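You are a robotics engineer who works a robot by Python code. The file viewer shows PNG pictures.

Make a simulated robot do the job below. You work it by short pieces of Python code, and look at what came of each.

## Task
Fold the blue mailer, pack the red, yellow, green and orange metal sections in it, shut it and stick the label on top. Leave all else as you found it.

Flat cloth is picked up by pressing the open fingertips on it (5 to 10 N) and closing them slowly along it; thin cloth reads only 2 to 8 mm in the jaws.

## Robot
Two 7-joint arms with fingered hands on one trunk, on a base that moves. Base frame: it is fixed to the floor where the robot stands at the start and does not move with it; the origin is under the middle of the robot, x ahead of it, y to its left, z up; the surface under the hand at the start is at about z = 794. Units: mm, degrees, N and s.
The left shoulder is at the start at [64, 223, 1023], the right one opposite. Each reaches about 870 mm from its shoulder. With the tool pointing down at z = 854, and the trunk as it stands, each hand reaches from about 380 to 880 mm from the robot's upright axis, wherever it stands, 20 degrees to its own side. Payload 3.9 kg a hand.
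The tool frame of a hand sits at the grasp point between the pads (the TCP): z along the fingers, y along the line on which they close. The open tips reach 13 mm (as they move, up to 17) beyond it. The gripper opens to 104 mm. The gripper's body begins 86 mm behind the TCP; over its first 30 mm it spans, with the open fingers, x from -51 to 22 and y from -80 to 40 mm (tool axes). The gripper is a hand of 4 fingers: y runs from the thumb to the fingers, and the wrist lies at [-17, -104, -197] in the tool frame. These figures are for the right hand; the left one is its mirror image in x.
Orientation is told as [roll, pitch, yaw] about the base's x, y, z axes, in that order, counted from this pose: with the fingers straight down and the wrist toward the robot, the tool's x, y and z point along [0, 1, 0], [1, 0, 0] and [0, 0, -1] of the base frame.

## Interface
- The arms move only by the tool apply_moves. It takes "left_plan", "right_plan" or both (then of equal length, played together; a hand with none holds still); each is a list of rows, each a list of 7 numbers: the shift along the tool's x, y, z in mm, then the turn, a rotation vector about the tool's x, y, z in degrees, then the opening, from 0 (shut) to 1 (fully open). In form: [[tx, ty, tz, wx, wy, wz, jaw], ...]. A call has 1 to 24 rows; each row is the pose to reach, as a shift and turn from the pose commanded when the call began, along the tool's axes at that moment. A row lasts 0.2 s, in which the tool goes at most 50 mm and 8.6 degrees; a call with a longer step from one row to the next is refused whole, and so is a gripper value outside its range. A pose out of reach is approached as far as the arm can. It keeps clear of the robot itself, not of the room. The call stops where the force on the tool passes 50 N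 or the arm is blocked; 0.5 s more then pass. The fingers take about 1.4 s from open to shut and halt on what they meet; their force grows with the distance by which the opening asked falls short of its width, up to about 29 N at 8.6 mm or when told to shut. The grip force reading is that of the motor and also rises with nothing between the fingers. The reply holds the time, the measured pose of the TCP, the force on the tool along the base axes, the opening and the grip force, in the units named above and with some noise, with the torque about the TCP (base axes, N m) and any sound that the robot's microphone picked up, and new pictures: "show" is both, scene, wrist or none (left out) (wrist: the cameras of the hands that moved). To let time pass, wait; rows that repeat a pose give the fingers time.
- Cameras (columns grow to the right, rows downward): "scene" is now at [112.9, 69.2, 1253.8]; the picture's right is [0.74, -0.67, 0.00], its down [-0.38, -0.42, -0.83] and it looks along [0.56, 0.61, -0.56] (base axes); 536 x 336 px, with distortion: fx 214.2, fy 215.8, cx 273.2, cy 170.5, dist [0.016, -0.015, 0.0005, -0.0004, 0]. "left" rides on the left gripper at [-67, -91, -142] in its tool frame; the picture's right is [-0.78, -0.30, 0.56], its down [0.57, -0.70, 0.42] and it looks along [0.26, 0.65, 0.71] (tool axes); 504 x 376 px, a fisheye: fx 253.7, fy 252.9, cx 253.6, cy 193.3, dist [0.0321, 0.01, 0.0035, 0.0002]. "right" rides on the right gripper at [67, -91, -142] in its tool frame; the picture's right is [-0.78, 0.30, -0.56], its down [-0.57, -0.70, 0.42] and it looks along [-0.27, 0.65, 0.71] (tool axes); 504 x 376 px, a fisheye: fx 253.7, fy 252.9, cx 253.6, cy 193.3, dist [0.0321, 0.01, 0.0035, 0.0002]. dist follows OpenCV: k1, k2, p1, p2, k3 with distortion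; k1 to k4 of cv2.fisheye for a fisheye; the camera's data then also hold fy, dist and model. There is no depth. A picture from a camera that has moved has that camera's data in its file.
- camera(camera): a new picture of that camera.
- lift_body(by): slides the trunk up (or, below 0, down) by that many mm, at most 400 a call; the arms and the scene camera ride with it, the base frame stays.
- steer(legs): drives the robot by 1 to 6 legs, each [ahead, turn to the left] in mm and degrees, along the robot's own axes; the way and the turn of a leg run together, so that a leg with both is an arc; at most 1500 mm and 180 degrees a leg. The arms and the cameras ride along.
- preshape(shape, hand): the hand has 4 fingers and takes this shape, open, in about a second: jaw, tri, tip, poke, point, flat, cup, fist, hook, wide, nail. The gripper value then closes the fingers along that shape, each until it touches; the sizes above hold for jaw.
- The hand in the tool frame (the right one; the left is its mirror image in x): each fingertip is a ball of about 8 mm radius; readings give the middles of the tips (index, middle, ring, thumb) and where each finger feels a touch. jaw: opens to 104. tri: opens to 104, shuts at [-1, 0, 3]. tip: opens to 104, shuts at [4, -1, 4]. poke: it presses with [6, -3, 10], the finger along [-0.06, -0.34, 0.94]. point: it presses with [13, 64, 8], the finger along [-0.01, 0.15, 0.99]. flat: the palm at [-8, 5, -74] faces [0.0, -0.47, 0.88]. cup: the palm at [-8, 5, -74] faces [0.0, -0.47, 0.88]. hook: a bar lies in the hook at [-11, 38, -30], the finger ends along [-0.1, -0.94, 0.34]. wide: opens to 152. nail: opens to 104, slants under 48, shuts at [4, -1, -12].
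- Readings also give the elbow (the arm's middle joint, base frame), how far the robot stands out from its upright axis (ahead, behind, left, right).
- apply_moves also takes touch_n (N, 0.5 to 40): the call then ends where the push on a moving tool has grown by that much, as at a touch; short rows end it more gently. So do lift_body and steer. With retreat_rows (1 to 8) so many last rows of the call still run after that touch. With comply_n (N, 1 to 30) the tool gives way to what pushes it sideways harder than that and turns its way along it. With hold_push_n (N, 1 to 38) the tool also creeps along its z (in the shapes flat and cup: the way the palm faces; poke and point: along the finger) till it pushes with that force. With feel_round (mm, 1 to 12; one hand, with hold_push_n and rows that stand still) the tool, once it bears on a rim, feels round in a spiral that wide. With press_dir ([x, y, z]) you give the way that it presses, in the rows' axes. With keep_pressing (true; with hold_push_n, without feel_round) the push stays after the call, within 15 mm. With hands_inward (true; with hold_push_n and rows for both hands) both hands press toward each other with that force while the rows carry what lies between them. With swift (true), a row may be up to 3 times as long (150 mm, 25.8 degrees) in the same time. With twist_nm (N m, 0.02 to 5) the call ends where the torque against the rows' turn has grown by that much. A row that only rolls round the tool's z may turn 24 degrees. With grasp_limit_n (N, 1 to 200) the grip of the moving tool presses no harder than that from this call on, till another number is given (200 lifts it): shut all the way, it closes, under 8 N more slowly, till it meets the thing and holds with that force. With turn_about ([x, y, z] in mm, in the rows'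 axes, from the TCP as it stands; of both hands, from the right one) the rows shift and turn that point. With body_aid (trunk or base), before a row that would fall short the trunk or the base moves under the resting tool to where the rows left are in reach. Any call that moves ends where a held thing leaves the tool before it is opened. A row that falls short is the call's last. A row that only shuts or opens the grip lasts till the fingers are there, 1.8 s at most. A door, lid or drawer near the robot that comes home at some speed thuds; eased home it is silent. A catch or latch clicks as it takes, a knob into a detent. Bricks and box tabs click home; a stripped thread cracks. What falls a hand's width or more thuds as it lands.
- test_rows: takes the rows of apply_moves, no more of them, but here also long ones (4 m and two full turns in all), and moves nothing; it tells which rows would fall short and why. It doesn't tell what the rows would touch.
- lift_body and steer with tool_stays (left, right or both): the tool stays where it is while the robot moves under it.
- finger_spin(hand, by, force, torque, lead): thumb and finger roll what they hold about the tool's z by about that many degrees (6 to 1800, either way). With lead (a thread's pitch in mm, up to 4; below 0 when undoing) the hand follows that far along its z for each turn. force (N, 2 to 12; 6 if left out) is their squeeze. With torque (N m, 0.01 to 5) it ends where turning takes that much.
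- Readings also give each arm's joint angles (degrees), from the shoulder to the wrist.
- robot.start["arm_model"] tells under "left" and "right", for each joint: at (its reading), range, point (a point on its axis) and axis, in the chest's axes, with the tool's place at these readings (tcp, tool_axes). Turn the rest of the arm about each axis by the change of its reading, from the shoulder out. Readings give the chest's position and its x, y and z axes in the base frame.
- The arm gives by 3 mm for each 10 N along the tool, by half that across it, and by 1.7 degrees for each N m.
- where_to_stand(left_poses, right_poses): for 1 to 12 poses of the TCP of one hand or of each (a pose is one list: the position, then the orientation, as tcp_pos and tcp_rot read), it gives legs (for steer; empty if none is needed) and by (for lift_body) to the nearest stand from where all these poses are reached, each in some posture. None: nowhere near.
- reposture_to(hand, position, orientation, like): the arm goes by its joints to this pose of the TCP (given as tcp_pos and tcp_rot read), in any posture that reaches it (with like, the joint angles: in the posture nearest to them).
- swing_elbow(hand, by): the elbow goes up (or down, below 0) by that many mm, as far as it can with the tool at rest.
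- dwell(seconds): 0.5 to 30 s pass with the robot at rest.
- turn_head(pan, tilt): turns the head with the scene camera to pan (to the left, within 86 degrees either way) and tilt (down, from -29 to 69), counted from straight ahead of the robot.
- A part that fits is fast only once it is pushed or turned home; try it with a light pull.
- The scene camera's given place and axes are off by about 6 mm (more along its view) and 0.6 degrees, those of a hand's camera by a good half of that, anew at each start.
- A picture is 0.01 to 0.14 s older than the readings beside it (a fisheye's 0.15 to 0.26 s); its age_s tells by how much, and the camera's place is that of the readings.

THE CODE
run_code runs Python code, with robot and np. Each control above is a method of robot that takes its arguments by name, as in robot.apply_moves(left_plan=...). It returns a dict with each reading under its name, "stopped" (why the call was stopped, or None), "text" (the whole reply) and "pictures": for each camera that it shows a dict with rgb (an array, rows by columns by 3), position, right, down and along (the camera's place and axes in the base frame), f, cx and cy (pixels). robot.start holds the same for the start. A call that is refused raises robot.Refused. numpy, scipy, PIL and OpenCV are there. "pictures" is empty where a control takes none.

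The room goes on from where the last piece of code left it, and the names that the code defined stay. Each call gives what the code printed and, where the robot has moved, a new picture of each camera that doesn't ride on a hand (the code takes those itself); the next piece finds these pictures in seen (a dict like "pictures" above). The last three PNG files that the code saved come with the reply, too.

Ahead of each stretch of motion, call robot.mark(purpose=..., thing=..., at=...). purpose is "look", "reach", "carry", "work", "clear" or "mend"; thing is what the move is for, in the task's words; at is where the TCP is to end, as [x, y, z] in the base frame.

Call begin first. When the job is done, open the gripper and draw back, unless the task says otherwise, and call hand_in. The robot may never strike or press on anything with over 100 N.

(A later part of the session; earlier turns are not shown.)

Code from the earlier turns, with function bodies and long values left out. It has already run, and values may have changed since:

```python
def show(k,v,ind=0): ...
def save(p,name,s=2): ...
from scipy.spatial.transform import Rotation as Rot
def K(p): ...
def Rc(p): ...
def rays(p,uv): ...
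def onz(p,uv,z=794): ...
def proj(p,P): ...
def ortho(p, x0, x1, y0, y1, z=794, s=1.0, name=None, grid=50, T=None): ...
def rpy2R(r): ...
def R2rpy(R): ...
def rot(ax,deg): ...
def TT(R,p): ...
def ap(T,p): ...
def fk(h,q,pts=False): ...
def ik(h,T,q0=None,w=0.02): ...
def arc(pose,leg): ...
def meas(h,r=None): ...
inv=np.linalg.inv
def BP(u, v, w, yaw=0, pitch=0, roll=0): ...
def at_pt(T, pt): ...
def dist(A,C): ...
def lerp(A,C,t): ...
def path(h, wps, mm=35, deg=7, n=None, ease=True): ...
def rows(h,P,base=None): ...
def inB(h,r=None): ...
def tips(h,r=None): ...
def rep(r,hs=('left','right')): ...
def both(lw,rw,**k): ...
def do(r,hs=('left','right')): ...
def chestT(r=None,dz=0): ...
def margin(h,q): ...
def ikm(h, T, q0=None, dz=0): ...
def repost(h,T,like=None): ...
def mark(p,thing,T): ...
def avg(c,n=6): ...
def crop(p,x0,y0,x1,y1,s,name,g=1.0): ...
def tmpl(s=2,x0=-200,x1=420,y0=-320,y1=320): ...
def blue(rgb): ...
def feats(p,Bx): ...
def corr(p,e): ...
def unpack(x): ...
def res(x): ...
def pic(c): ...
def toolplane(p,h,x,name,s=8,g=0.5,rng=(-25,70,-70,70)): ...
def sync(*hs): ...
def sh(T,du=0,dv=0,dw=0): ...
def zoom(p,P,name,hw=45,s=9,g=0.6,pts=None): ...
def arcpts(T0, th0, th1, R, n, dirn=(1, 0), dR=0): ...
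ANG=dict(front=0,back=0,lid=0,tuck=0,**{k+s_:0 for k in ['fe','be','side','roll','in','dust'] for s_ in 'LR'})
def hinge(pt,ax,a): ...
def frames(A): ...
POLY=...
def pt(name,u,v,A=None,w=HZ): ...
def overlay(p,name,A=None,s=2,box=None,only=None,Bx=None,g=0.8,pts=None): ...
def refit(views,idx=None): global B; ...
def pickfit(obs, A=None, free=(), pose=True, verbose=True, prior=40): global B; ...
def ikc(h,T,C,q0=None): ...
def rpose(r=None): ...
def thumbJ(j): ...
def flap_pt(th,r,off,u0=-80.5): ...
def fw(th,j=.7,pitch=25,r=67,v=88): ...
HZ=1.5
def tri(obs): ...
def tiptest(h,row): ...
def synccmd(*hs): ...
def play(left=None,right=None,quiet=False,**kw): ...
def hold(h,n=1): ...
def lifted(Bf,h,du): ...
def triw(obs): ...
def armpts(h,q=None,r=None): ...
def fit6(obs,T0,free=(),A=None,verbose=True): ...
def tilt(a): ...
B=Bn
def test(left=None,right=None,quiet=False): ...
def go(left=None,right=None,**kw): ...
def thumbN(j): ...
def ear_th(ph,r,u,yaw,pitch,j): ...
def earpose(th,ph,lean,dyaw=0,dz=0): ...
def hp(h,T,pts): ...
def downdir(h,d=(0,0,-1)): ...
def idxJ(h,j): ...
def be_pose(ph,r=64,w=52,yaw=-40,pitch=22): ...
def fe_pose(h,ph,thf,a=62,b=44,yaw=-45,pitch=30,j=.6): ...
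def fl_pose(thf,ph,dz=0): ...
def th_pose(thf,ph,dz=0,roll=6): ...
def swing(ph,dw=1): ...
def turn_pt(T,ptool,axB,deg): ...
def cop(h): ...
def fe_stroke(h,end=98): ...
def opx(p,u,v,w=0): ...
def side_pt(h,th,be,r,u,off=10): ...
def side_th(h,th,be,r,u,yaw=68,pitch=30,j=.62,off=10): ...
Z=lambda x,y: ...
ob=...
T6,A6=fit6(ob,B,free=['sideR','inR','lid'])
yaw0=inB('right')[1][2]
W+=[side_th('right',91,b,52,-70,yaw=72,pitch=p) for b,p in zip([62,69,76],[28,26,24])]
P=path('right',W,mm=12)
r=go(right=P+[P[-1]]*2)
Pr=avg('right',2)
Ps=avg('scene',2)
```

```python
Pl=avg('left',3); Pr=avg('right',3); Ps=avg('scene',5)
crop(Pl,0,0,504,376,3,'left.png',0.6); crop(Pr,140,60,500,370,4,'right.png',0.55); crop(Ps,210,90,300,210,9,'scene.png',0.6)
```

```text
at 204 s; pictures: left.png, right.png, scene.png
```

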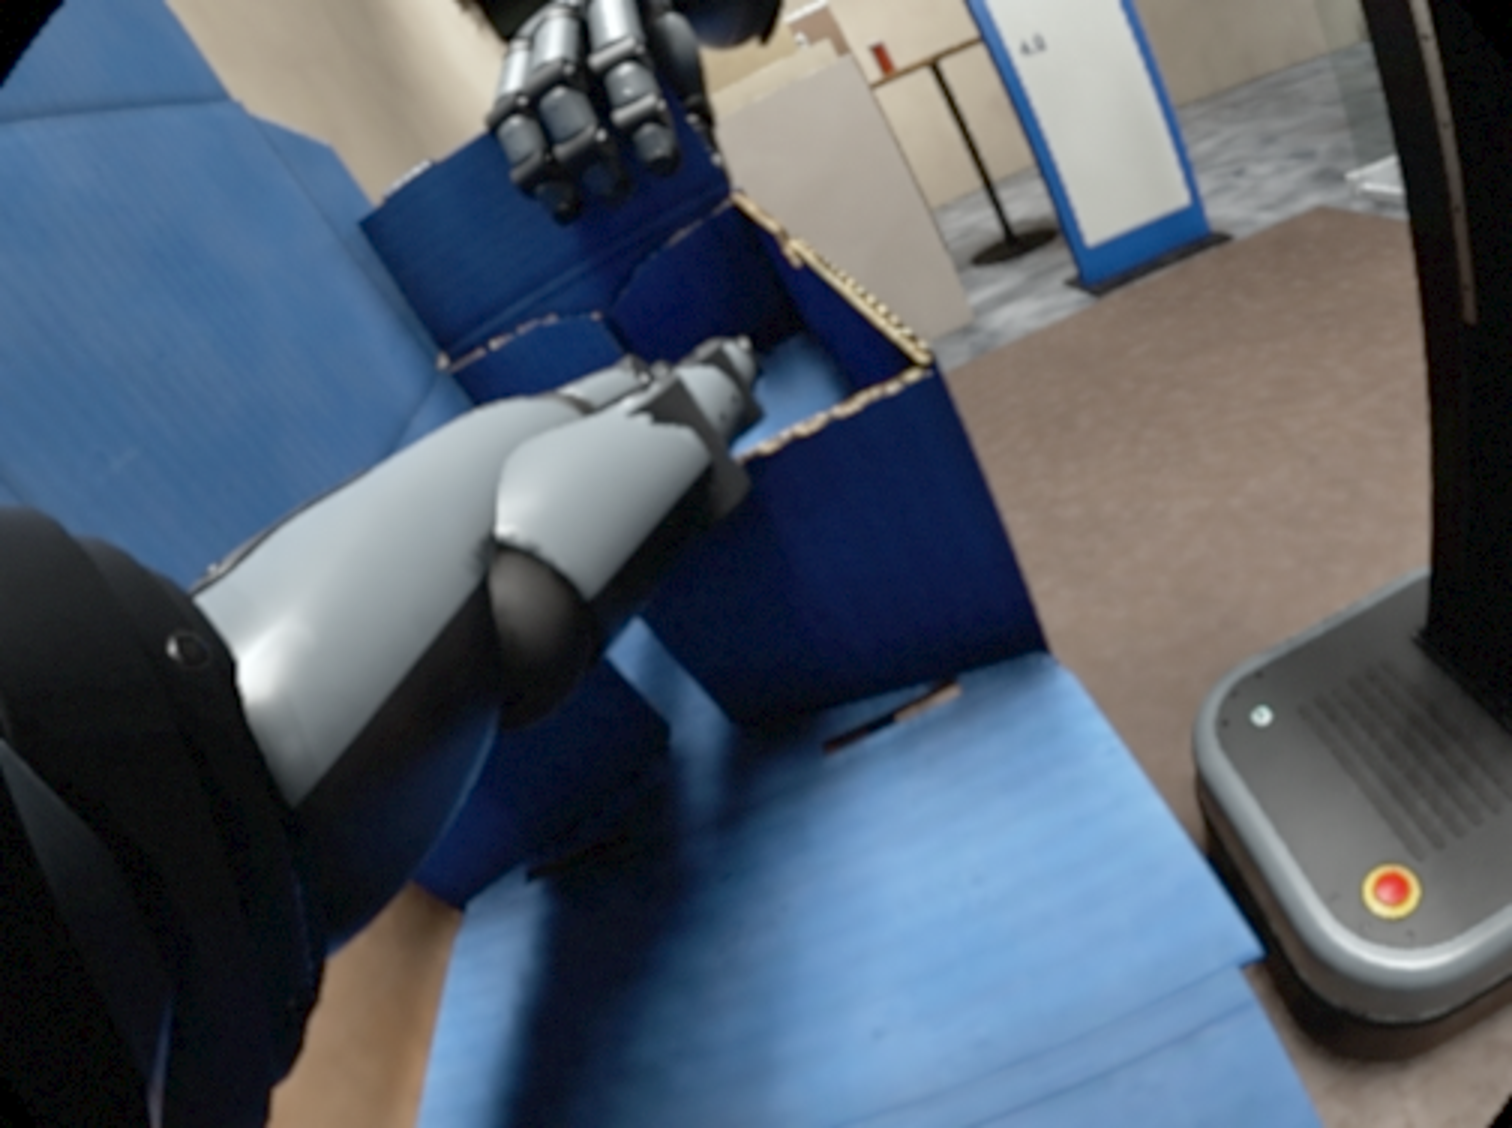

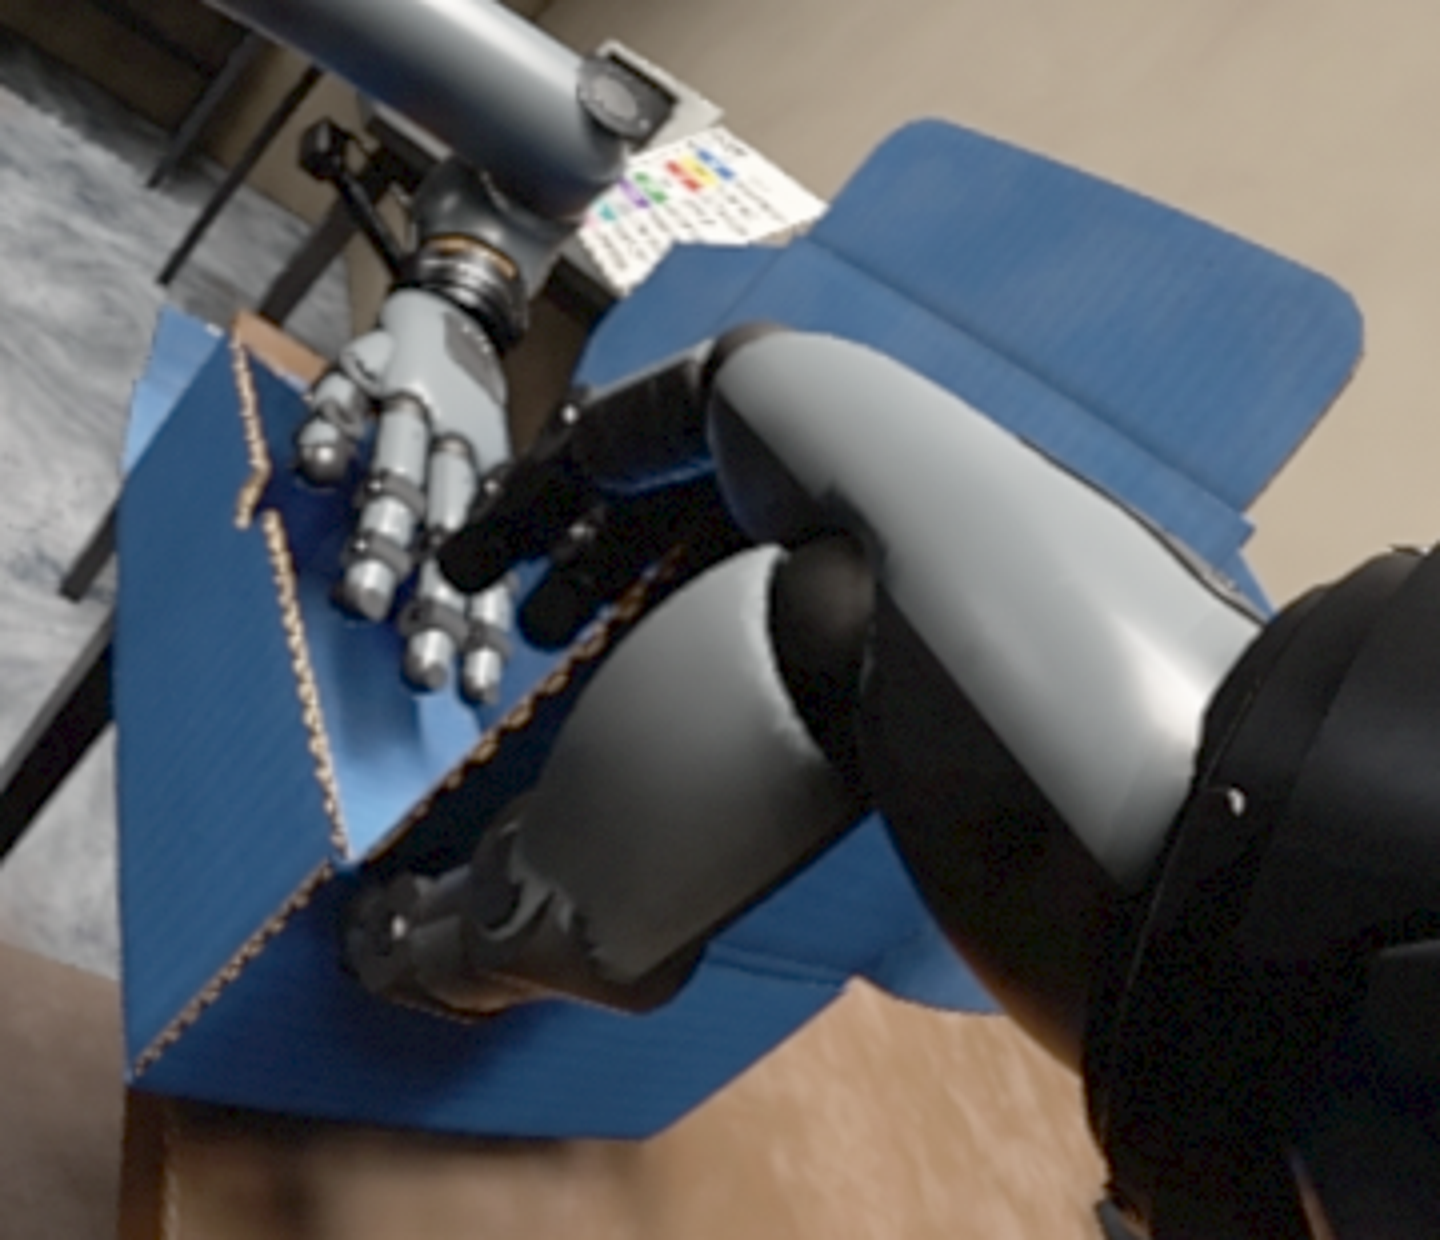

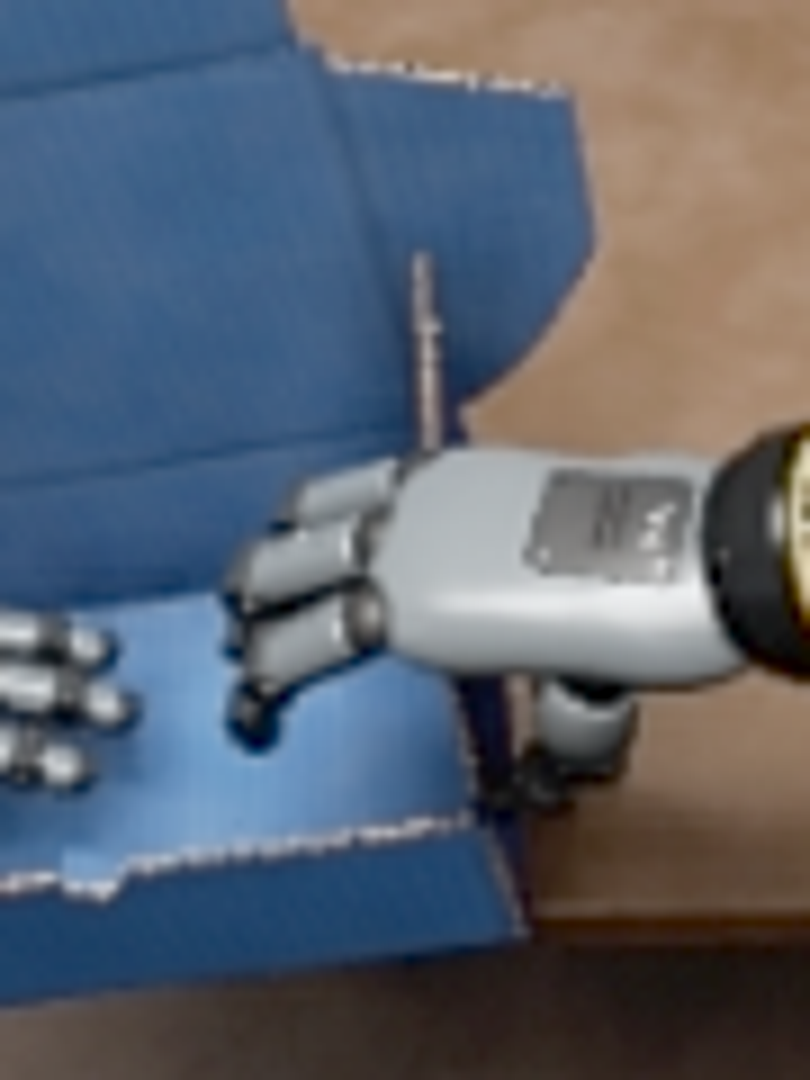

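```python
Zr=lambda x,y:(x+560,y+240); Zs=lambda x,y:(x+1890,y+810)
ob=[(Pr,4,Zr(128,1083),'sideR',-81,-123.75),(Pr,4,Zr(648,1138),'sideR',81,-123.75),(Pr,4,Zr(338,862),'sideR',-81,-201),(Pr,4,Zr(850,978),'sideR',81,-201),(Pr,4,Zr(167,307),'inL',-75,282),(Pr,4,Zr(677,242),'dustL',286,180),(Pr,4,Zr(1255,522),'lid',316,-113),(Pr,4,Zr(232,335),'front',-157,120),(Pr,4,Zr(270,512),'front',-157,-10.5),
(Pl,3,(1046,652),'front',-81,121),(Pl,3,(932,362),'front',-157,120),(Pl,3,(735,195),'front',-157,-120),(Pl,3,(360,222),'inR',75,-282),(Pl,3,(330,146),'dustR',286,-180),(Pl,3,(1264,958),'sideL',-81,201),(Pl,3,(825,750),'base',-26,117),(Pl,3,(960,688),'base',-59,117),(Pl,3,(738,722),'feL',-83.5,197),(Pl,3,(670,742),'beL',83.5,197),(Pl,3,(462,910),'back',81,121),
(Ps,9,Zs(422,255),'inR',75,-282),(Ps,9,Zs(572,95),'dustR',286,-180),(Ps,9,Zs(527,937),'sideR',-81,-123.75)]
ANG.update(sideR=90,rollR=0,inR=0)
T6,A6=fit6(ob,B@TT(rot('x',-8),[0,45,15]),free=['sideR','inR','lid','back','front','sideL','feL','beL'])
print(ap(inv(T6)@B,tips('right')),ap(inv(T6)@B,tips('left')))
overlay(Pr,'right.png',g=0.7,Bx=T6,A=A6); overlay(Pl,'left.png',g=0.7,Bx=T6,A=A6)
```

```text
fit6 [-0.1 43.4 16.5] [-7.4 -0.3 -0.8] {'sideR': np.float64(90.3), 'inR': np.float64(-3.8), 'lid': np.float64(13.4), 'back': np.float64(80.8), 'front': np.float64(92.1), 'sideL': np.float64(6.8), 'feL': np.float64(107.7), 'beL': np.float64(99.2)} [ 0.4 -0.8  0.4 -1.7 -1.   0.1 -1.   0.7 -2.3 -0.2  0.8 -1.5 -0.3 -0.2  0.2 -2.6 -0.3 -0.1  1.6  1.  -0.8 -0.8  0.5  0.2 -0.9 -0.2 -0.5 -0.1 -3.1 -1.3  0.6
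  0.4 -0.6  0.1  0.9  0.2 -0.3  0.1  1.3  1.   0.6  0.3  0.2 -0.3  0.2  0. ]
[[ -55.   -59.7  114. ]
 [ -34.7  -65.9  113.2]
 [ -13.8  -74.5  115.6]
 [ -68.3 -128.8   73.5]] [[-25.4  18.7  54.2]
 [  2.    6.6  46.1]
 [ 30.8  15.2  47.3]
 [-42.9  61.8  71.1]]
at 204 s; pictures: right.png, left.png
```

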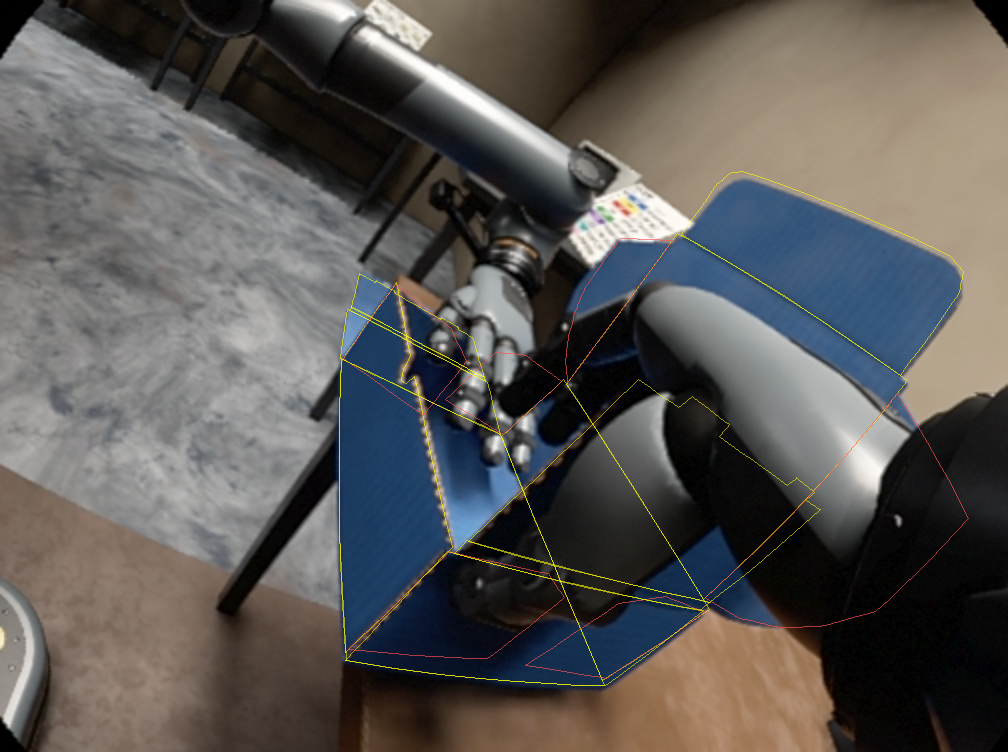

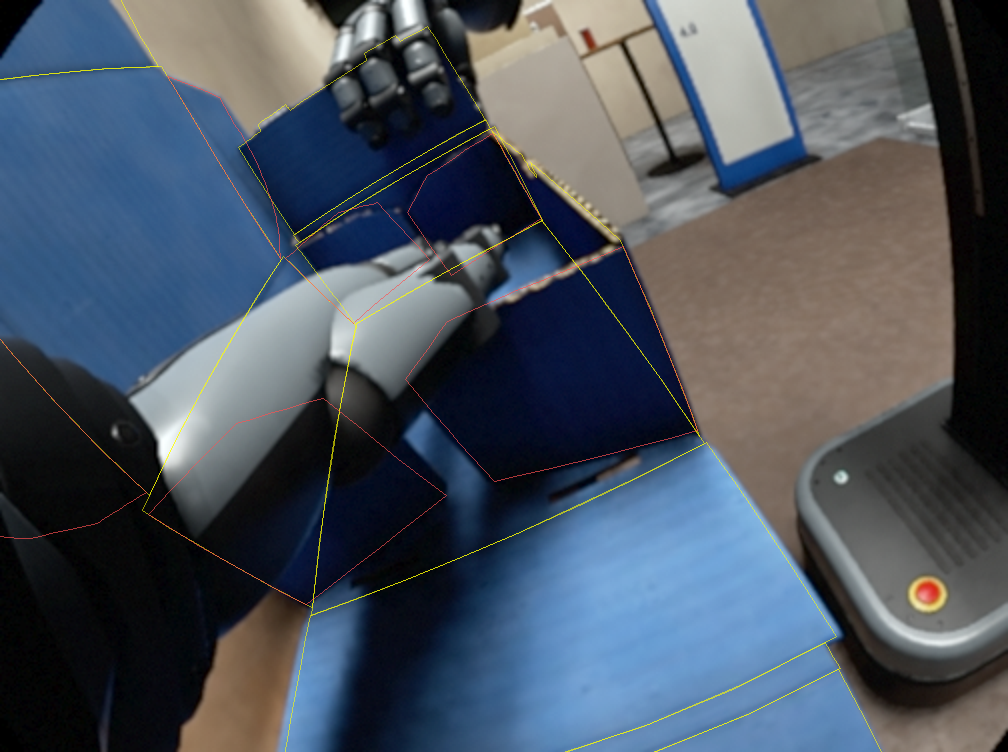

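```python
M=inv(B)@T6; yw=Rot.from_matrix(M[:3,:3]).as_euler('xyz',degrees=True)[2]; pv=ap(M,[0,123.75,0])
B=B@TT(rot('z',yw),[pv[0]+123.75*np.sin(np.radians(yw)),pv[1]-123.75*np.cos(np.radians(yw)),0])
ANG.update(sideR=88,rollR=0,inR=0,feL=107,beL=99,back=89,lid=4,front=91)
print(tips('right'))
j=.62
W=[at_pt(BP(-68,-138,104,72,24),thumbJ(j)),at_pt(BP(-62,-143,120,72,27),thumbJ(j)),at_pt(BP(-48,-143,150,72,30),thumbJ(j))]
mark('mend','blue mailer side wall',W[-1])
P=path('right',W,mm=8); r=go(right=P+[P[-1]]*2); rep(r,('left',)); print(tips('right'),cop('left'))
Pl=avg('left',2); Pr=avg('right',2); Ps=avg('scene',2); overlay(Pr,'right.png',g=0.7); overlay(Pl,'left.png',g=0.7); overlay(Ps,'scene.png',s=5,box=(130,50,400,240))
```

```text
[[ -55.7  -43.4  137. ]
 [ -35.5  -49.7  137.1]
 [ -14.6  -57.9  140.7]
 [ -68.9 -117.2  105.6]]
t 207.7 stopped: None
  > left_mean force: [1.31, -0.14, 22.61]
  > left_still pressing with: 23
  > left_touch: [-, -, -, [-26.4, 14.3, -62.0]]
  > right_mean force: [0.06, -0.51, 0.01]
  > right_touch: [-, -, -, [2.2, -34.3, 6.0]]
  > right joints allow a turn about the tool's z of: [130.0, -290.0]
  right B [ -37.5 -111.4  171.7] [ -0.  -29.9  72.1] F [-0.3 -1.   0.5] M [-2. -0.  1.] w 64.2 gf 0.0 err [1.3 0.1] q [ 61  70 -91 125  17   4  49]
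t 207.7 stopped: None
  > left_mean force: [1.31, -0.14, 22.61]
  > left_still pressing with: 23
  > left_touch: [-, -, -, [-26.4, 14.3, -62.0]]
  > right_mean force: [0.06, -0.51, 0.01]
  > right_touch: [-, -, -, [2.2, -34.3, 6.0]]
  > right joints allow a turn about the tool's z of: [130.0, -290.0]
  left B [-16.2 103.3   6.7] [-11.9 -21.4 -88. ] F [-0.3 -0.7 22.1] M [22. -1.  3.] w 96.1 gf 0.0 err [10.2  0.5] q [  8  34  -3  88  94 -93 -74]
[[ -36.1  -73.   188.2]
 [ -15.9  -79.5  188.2]
 [   4.8  -88.3  191.5]
 [ -48.9 -142.7  148.5]] [-12.2 111.3]
at 208 s; pictures: scene, right.png, left.png, scene.png
```

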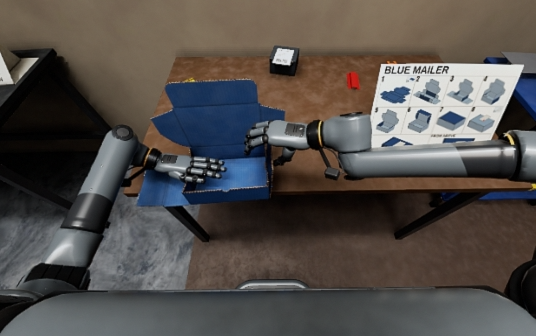

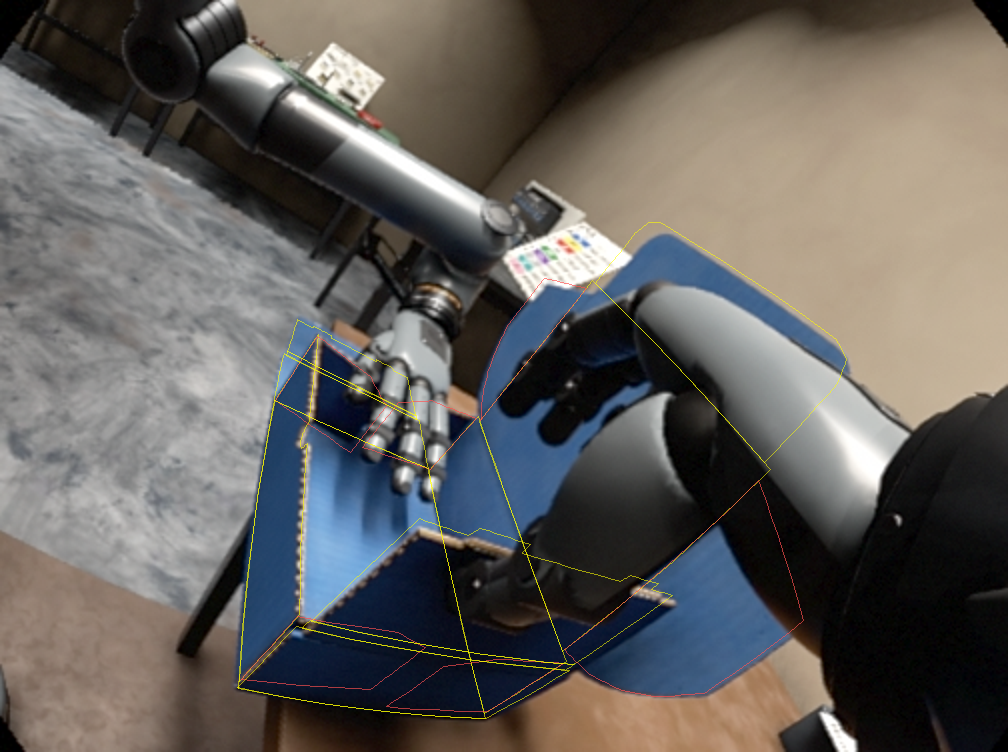

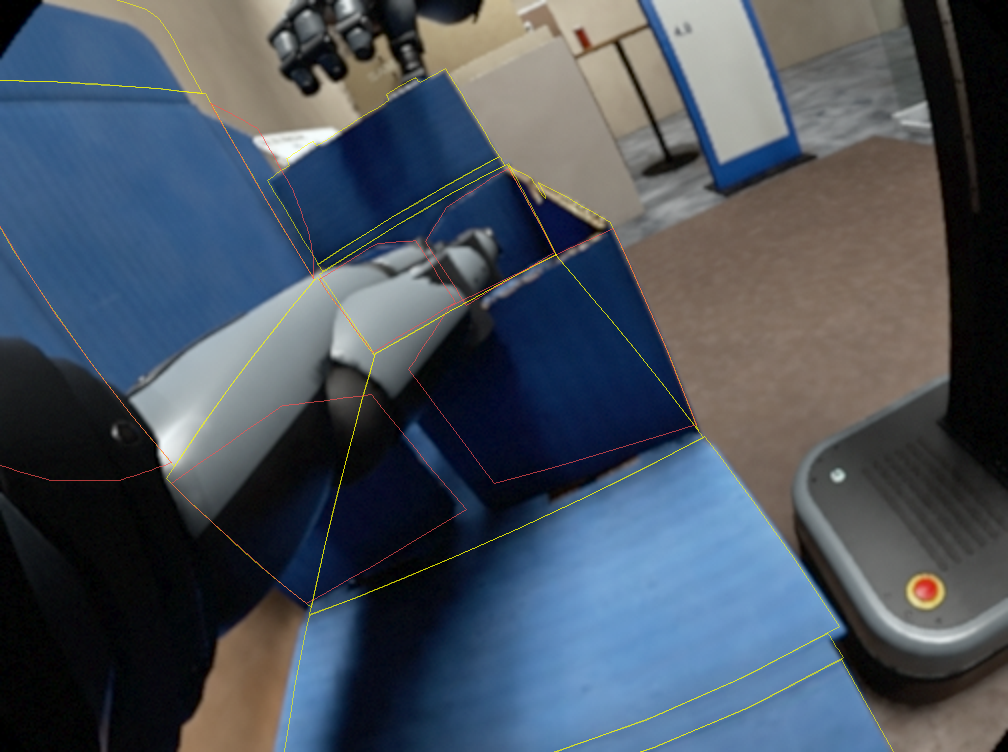

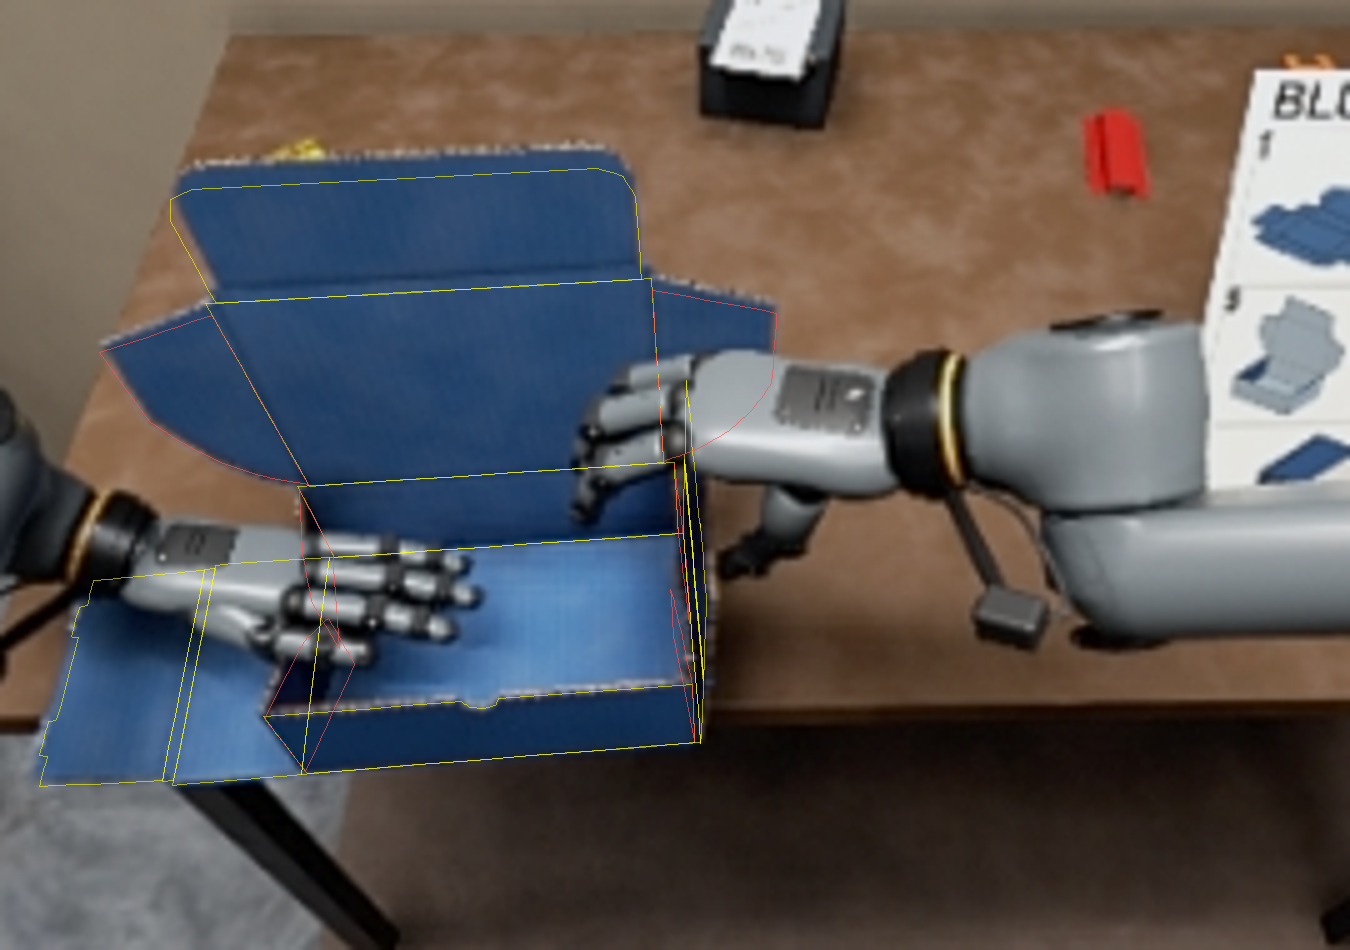

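```python
W=[side_th('right',90,b,np.interp(b,[0,50],[63,55]),-47,yaw=72,pitch=30) for b in range(0,51,10)]
mark('work','blue mailer inner wall',W[-1][0])
P=path('right',W,mm=8); r=go(right=P+[P[-1]]*2,touch_n=6); rep(r,('left',)); print(tips('right'),cop('left'))
ANG.update(sideR=90,rollR=25,inR=25,back=88,lid=2)
Pl=avg('left',2); Pr=avg('right',2); overlay(Pr,'right.png',g=0.7); overlay(Pl,'left.png',g=0.7)
```

```text
t 211.2 stopped: None
  > left_mean force: [-0.55, 0.24, 22.07]
  > left_still pressing with: 23
  > left_touch: [-, -, -, [-24.8, 14.7, -63.9]]
  > right_mean force: [0.53, -0.91, 1.78]
  > right_touch: [-, -, -, [3.6, -46.1, 11.4]]
  > right joints allow a turn about the tool's z of: [130.0, -240.0]
  right B [-37.1 -52.2 151.8] [ -0.1 -30.1  72.1] F [-0.3 -1.3  2.1] M [-14.   2.   4.] w 65.5 gf 0.1 err [1.2 0.1] q [ 57  58 -87 121  15  -4  48]
t 211.2 stopped: None
  > left_mean force: [-0.55, 0.24, 22.07]
  > left_still pressing with: 23
  > left_touch: [-, -, -, [-24.8, 14.7, -63.9]]
  > right_mean force: [0.53, -0.91, 1.78]
  > right_touch: [-, -, -, [3.6, -46.1, 11.4]]
  > right joints allow a turn about the tool's z of: [130.0, -240.0]
  left B [-18.8 103.8   5.4] [-11.7 -21.7 -88.1] F [-1.8  1.  21.8] M [13. -8.  3.] w 96.1 gf 0.1 err [8.4 0.7] q [  8  34  -3  88  95 -93 -74]
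[[-35.8 -13.9 168.4]
 [-15.6 -20.4 168.5]
 [  5.1 -29.2 171.8]
 [-48.5 -83.5 128.4]] [-16.5 111. ]
at 211 s; pictures: scene, right.png, left.png
```

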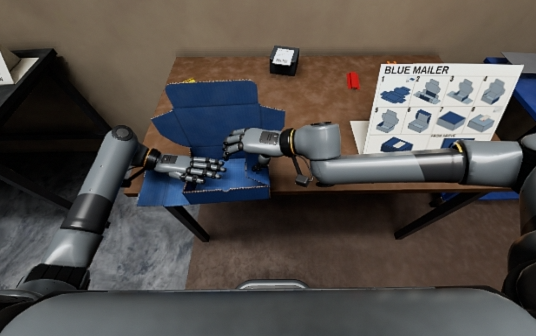

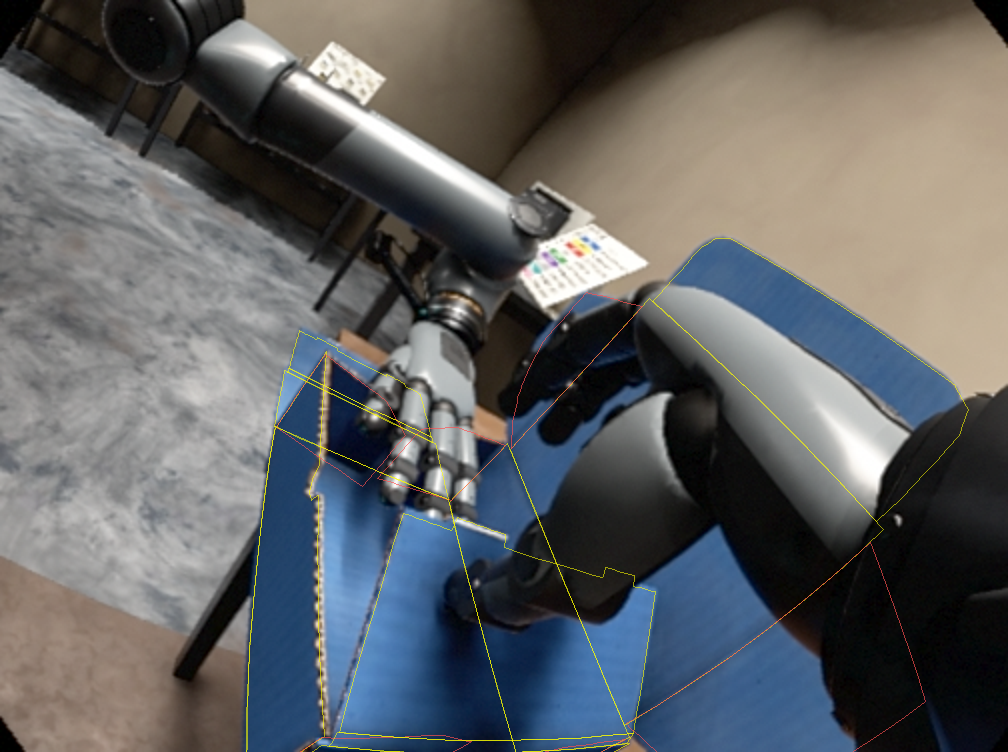

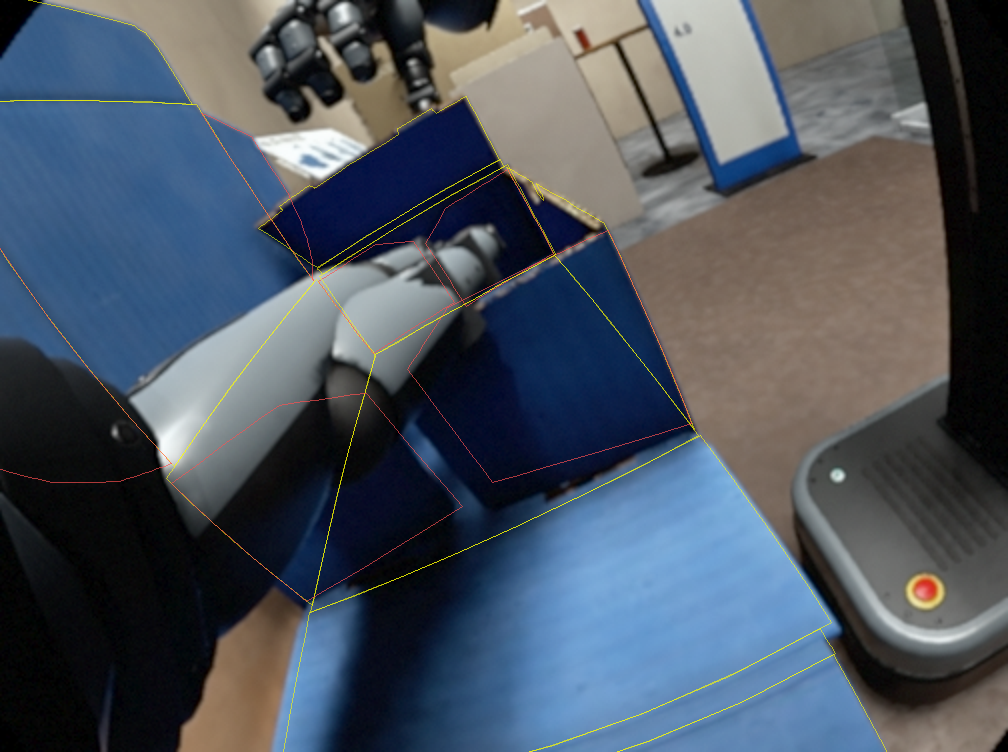

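```python
def midJ(h,j): return np.array([(11 if h=='left' else -11),8+51.5*j,4.])
def side_fg(h,th,be,r,u,yaw,pitch,j,off=10.5):
    g=1 if h=='left' else -1
    return (at_pt(BP(*side_pt(h,th,be,r,u,off),-g*yaw,pitch),midJ(h,j)),j)
def handover(h,ut,r0=55):
    W=[side_th(h,90,b,r_,ut,yaw=y,pitch=p,j=j_) for b,r_,p,j_,y in [(60,r0-4,25,.5,74),(70,46,19,.36,76),(80,42,12,.22,78),(88,39,4,.1,80)]]
    uf=ut+15.5
    W+=[side_fg(h,90,b,64,uf,y,p,j_) for b,y,p,j_ in [(92,82,-8,.1),(94,86,-10,.45),(95,90,-9,.8),(96,90,4,.8),(97,90,16,.78)]]
    return W
W=handover('right',-47)
for T,j_ in W: print(hp('right',T,[thumbJ(j_),midJ('right',j_)]).ravel())
mark('work','blue mailer inner wall',W[-1][0])
P=path('right',W,mm=9,deg=5); r=go(right=P+[P[-1]]*2); rep(r,('left',)); print(tips('right'),cop('left'))
ANG.update(sideR=90,rollR=48,inR=48)
Pl=avg('left',2); Pr=avg('right',2); overlay(Pr,'right.png',g=0.7); overlay(Pl,'left.png',g=0.7)
```

```text
[-47.  -81.1 119.  -19.3 -24.2 146.9]
[-47.  -79.9 109.6 -24.  -33.  126.2]
[-47.  -79.6 101.3 -28.2 -44.1 108.4]
[-47.  -80.3  95.1 -31.5 -55.7  96. ]
[-46.1 -79.   96.6 -31.5 -54.4  91.9]
[ -46.8 -115.1  101.5  -31.5  -54.1   89.5]
[ -42.5 -151.7  106.   -31.5  -53.9   88.4]
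[ -42.5 -153.    82.4  -31.5  -53.8   87.2]
[ -42.5 -147.7   61.2  -31.5  -53.7   86. ]
t 216.3 stopped: None
  > left_mean force: [0.04, 0.52, 22.19]
  > left_still pressing with: 23
  > left_touch: [-, -, -, [-26.7, 13.7, -62.3]]
  > right_mean force: [-0.4, -0.05, 1.84]
  > right_touch: [-, [-10.4, 51.3, 11.8], -, -]
  > right joints allow a turn about the tool's z of: [140.0, -170.0]
  right B [ -43.3 -100.6   77.1] [ -0.1 -16.3  89.9] F [-0.5  1.4  2. ] M [12. -7.  1.] w 82.6 gf 0.1 err [1.  0.4] q [  92   49 -127  110   37   18   34]
t 216.3 stopped: None
  > left_mean force: [0.04, 0.52, 22.19]
  > left_still pressing with: 23
  > left_touch: [-, -, -, [-26.7, 13.7, -62.3]]
  > right_mean force: [-0.4, -0.05, 1.84]
  > right_touch: [-, [-10.4, 51.3, 11.8], -, -]
  > right joints allow a turn about the tool's z of: [140.0, -170.0]
  left B [-16.9 103.8   4.9] [-12.  -21.5 -88.1] F [ 0.5  0.3 22.4] M [22. -5.  1.] w 96.1 gf 0.1 err [8.2 0.4] q [  8  34  -3  88  95 -93 -74]
[[ -53.9  -53.4   88.4]
 [ -32.3  -51.6   86.7]
 [  -9.   -55.1   90.1]
 [ -43.2 -147.6   60.5]] [-13.8 115.1]
at 216 s; pictures: scene, right.png, left.png
```

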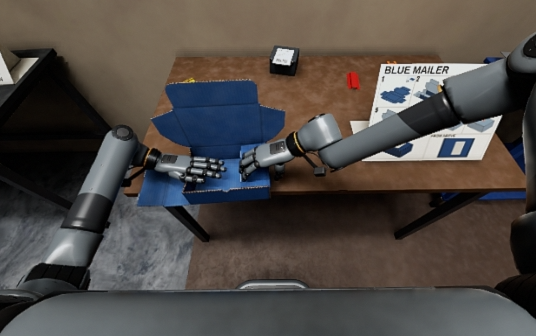

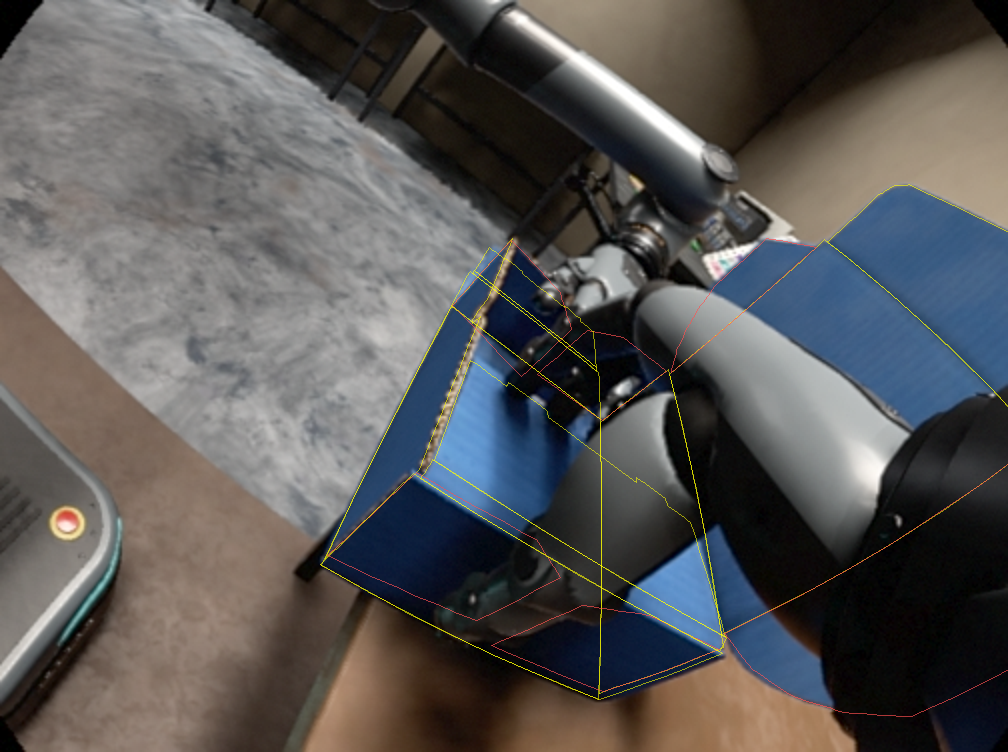

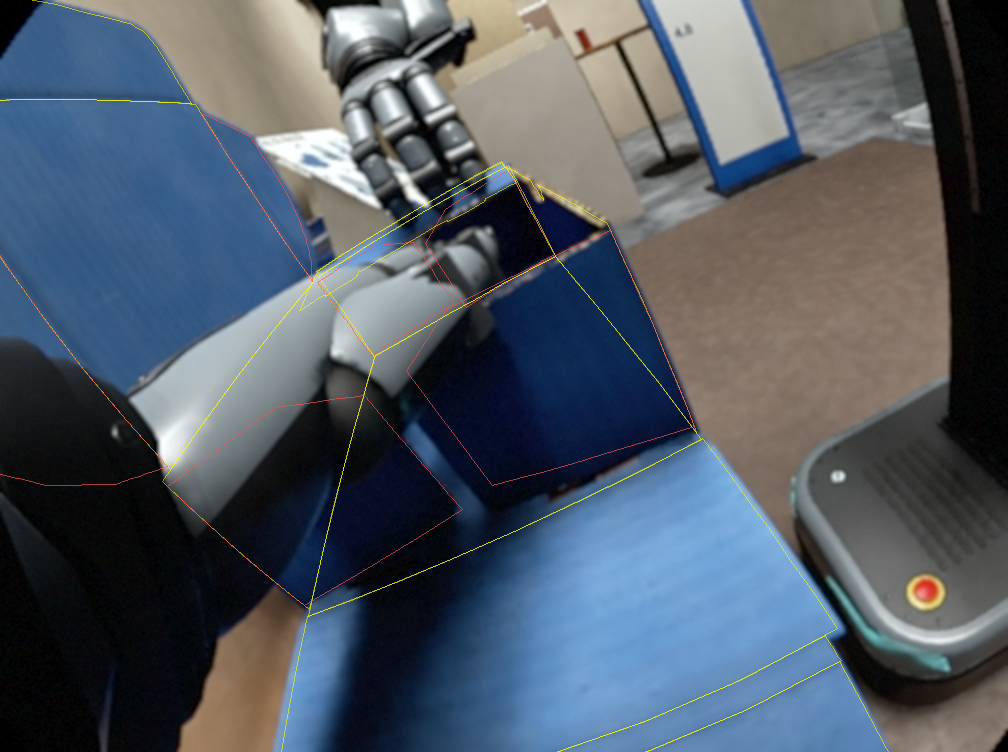

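```python
import inspect
print(ANG)
ps=avg('scene',3) if True else None
pr=pic('right'); pl=pic('left')
overlay(ps,'s.png',s=3,box=(100,40,440,336))
crop(pr,0,0,504,376,2,'r.png',0.8); crop(pl,0,0,504,376,2,'l.png',0.8)
print(tips('right')); print(tips('left')); print(POLY); print(HZ)
```

```text
{'front': 91, 'back': 88, 'lid': 2, 'tuck': 0, 'feL': 107, 'feR': np.float64(96.241688041732), 'beL': 99, 'beR': np.float64(87.96429544812996), 'sideL': 0, 'sideR': 90, 'rollL': 0, 'rollR': 48, 'inL': 0, 'inR': 48, 'dustL': 0, 'dustR': 0}
[[ -53.9  -53.4   88.4]
 [ -32.3  -51.6   86.7]
 [  -9.   -55.1   90.1]
 [ -43.2 -147.6   60.5]]
[[-26.3  25.1  64.6]
 [  1.   11.9  58.2]
 [ 29.2  20.6  54.5]
 [-41.   68.1  76.1]]
{'base': [(-80.5, -123.75), (80.5, -123.75), (80.5, 123.75), (-80.5, 123.75)], 'front': [(-80.5, -120), (-157, -120), (-157, -10.5), (-149.6, -7.4), (-146.5, 0), (-149.6, 7.4), (-157, 10.5), (-157, 120), (-80.5, 120)], 'back': [(80.5, -120), (157.5, -120), (157.5, 120), (80.5, 120)], 'lid': [(157.5, -113), (316, -113), (316, 113), (157.5, 113)], 'tuck': [(316, -108), (368, -108), (380, -103), (385, -91), (385, 91), (380, 103), (368, 108), (316, 108)], 'feL': [(-83.5, 120), (-155, 120), (-153.5, 172), (-140, 197), (-83.5, 197)], 'beL': [(83.5, 120), (155, 120), (153.5, 172), (140, 197), (83.5, 197)], 'sideL': [(-81, 123.75), (81, 123.75), (81, 201), (-81, 201)], 'rollL': [(-78, 201), (78, 201), (78, 208), (-78, 208)], 'inL': [(-77.5, 208), (-75, 282), (-55, 282), (-54, 287), (-31, 287), (-30, 282), (30, 282), (31, 287), (54, 287), (55, 282), (75, 282), (77.5, 208)], 'dustL': [(159, 113), (170, 136), (186, 155), (205, 169), (228, 180), (286, 180), (308, 113)], 'feR': [(-83.5, -120), (-155, -120), (-153.5, -172), (-140, -197), (-83.5, -197)], 'beR': [(83.5, -120), (155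, -120), (153.5, -172), (140, -197), (83.5, -197)], 'sideR': [(-81, -123.75), (81, -123.75), (81, -201), (-81, -201)], 'rollR': [(-78, -201), (78, -201), (78, -208), (-78, -208)], 'inR': [(-77.5, -208), (-75, -282), (-55, -282), (-54, -287), (-31, -287), (-30, -282), (30, -282), (31, -287), (54, -287), (55, -282), (75, -282), (77.5, -208)], 'dustR': [(159, -113), (170, -136), (186, -155), (205, -169), (228, -180), (286, -180), (308, -113)]}
1.5
at 216 s; pictures: s.png, r.png, l.png
```

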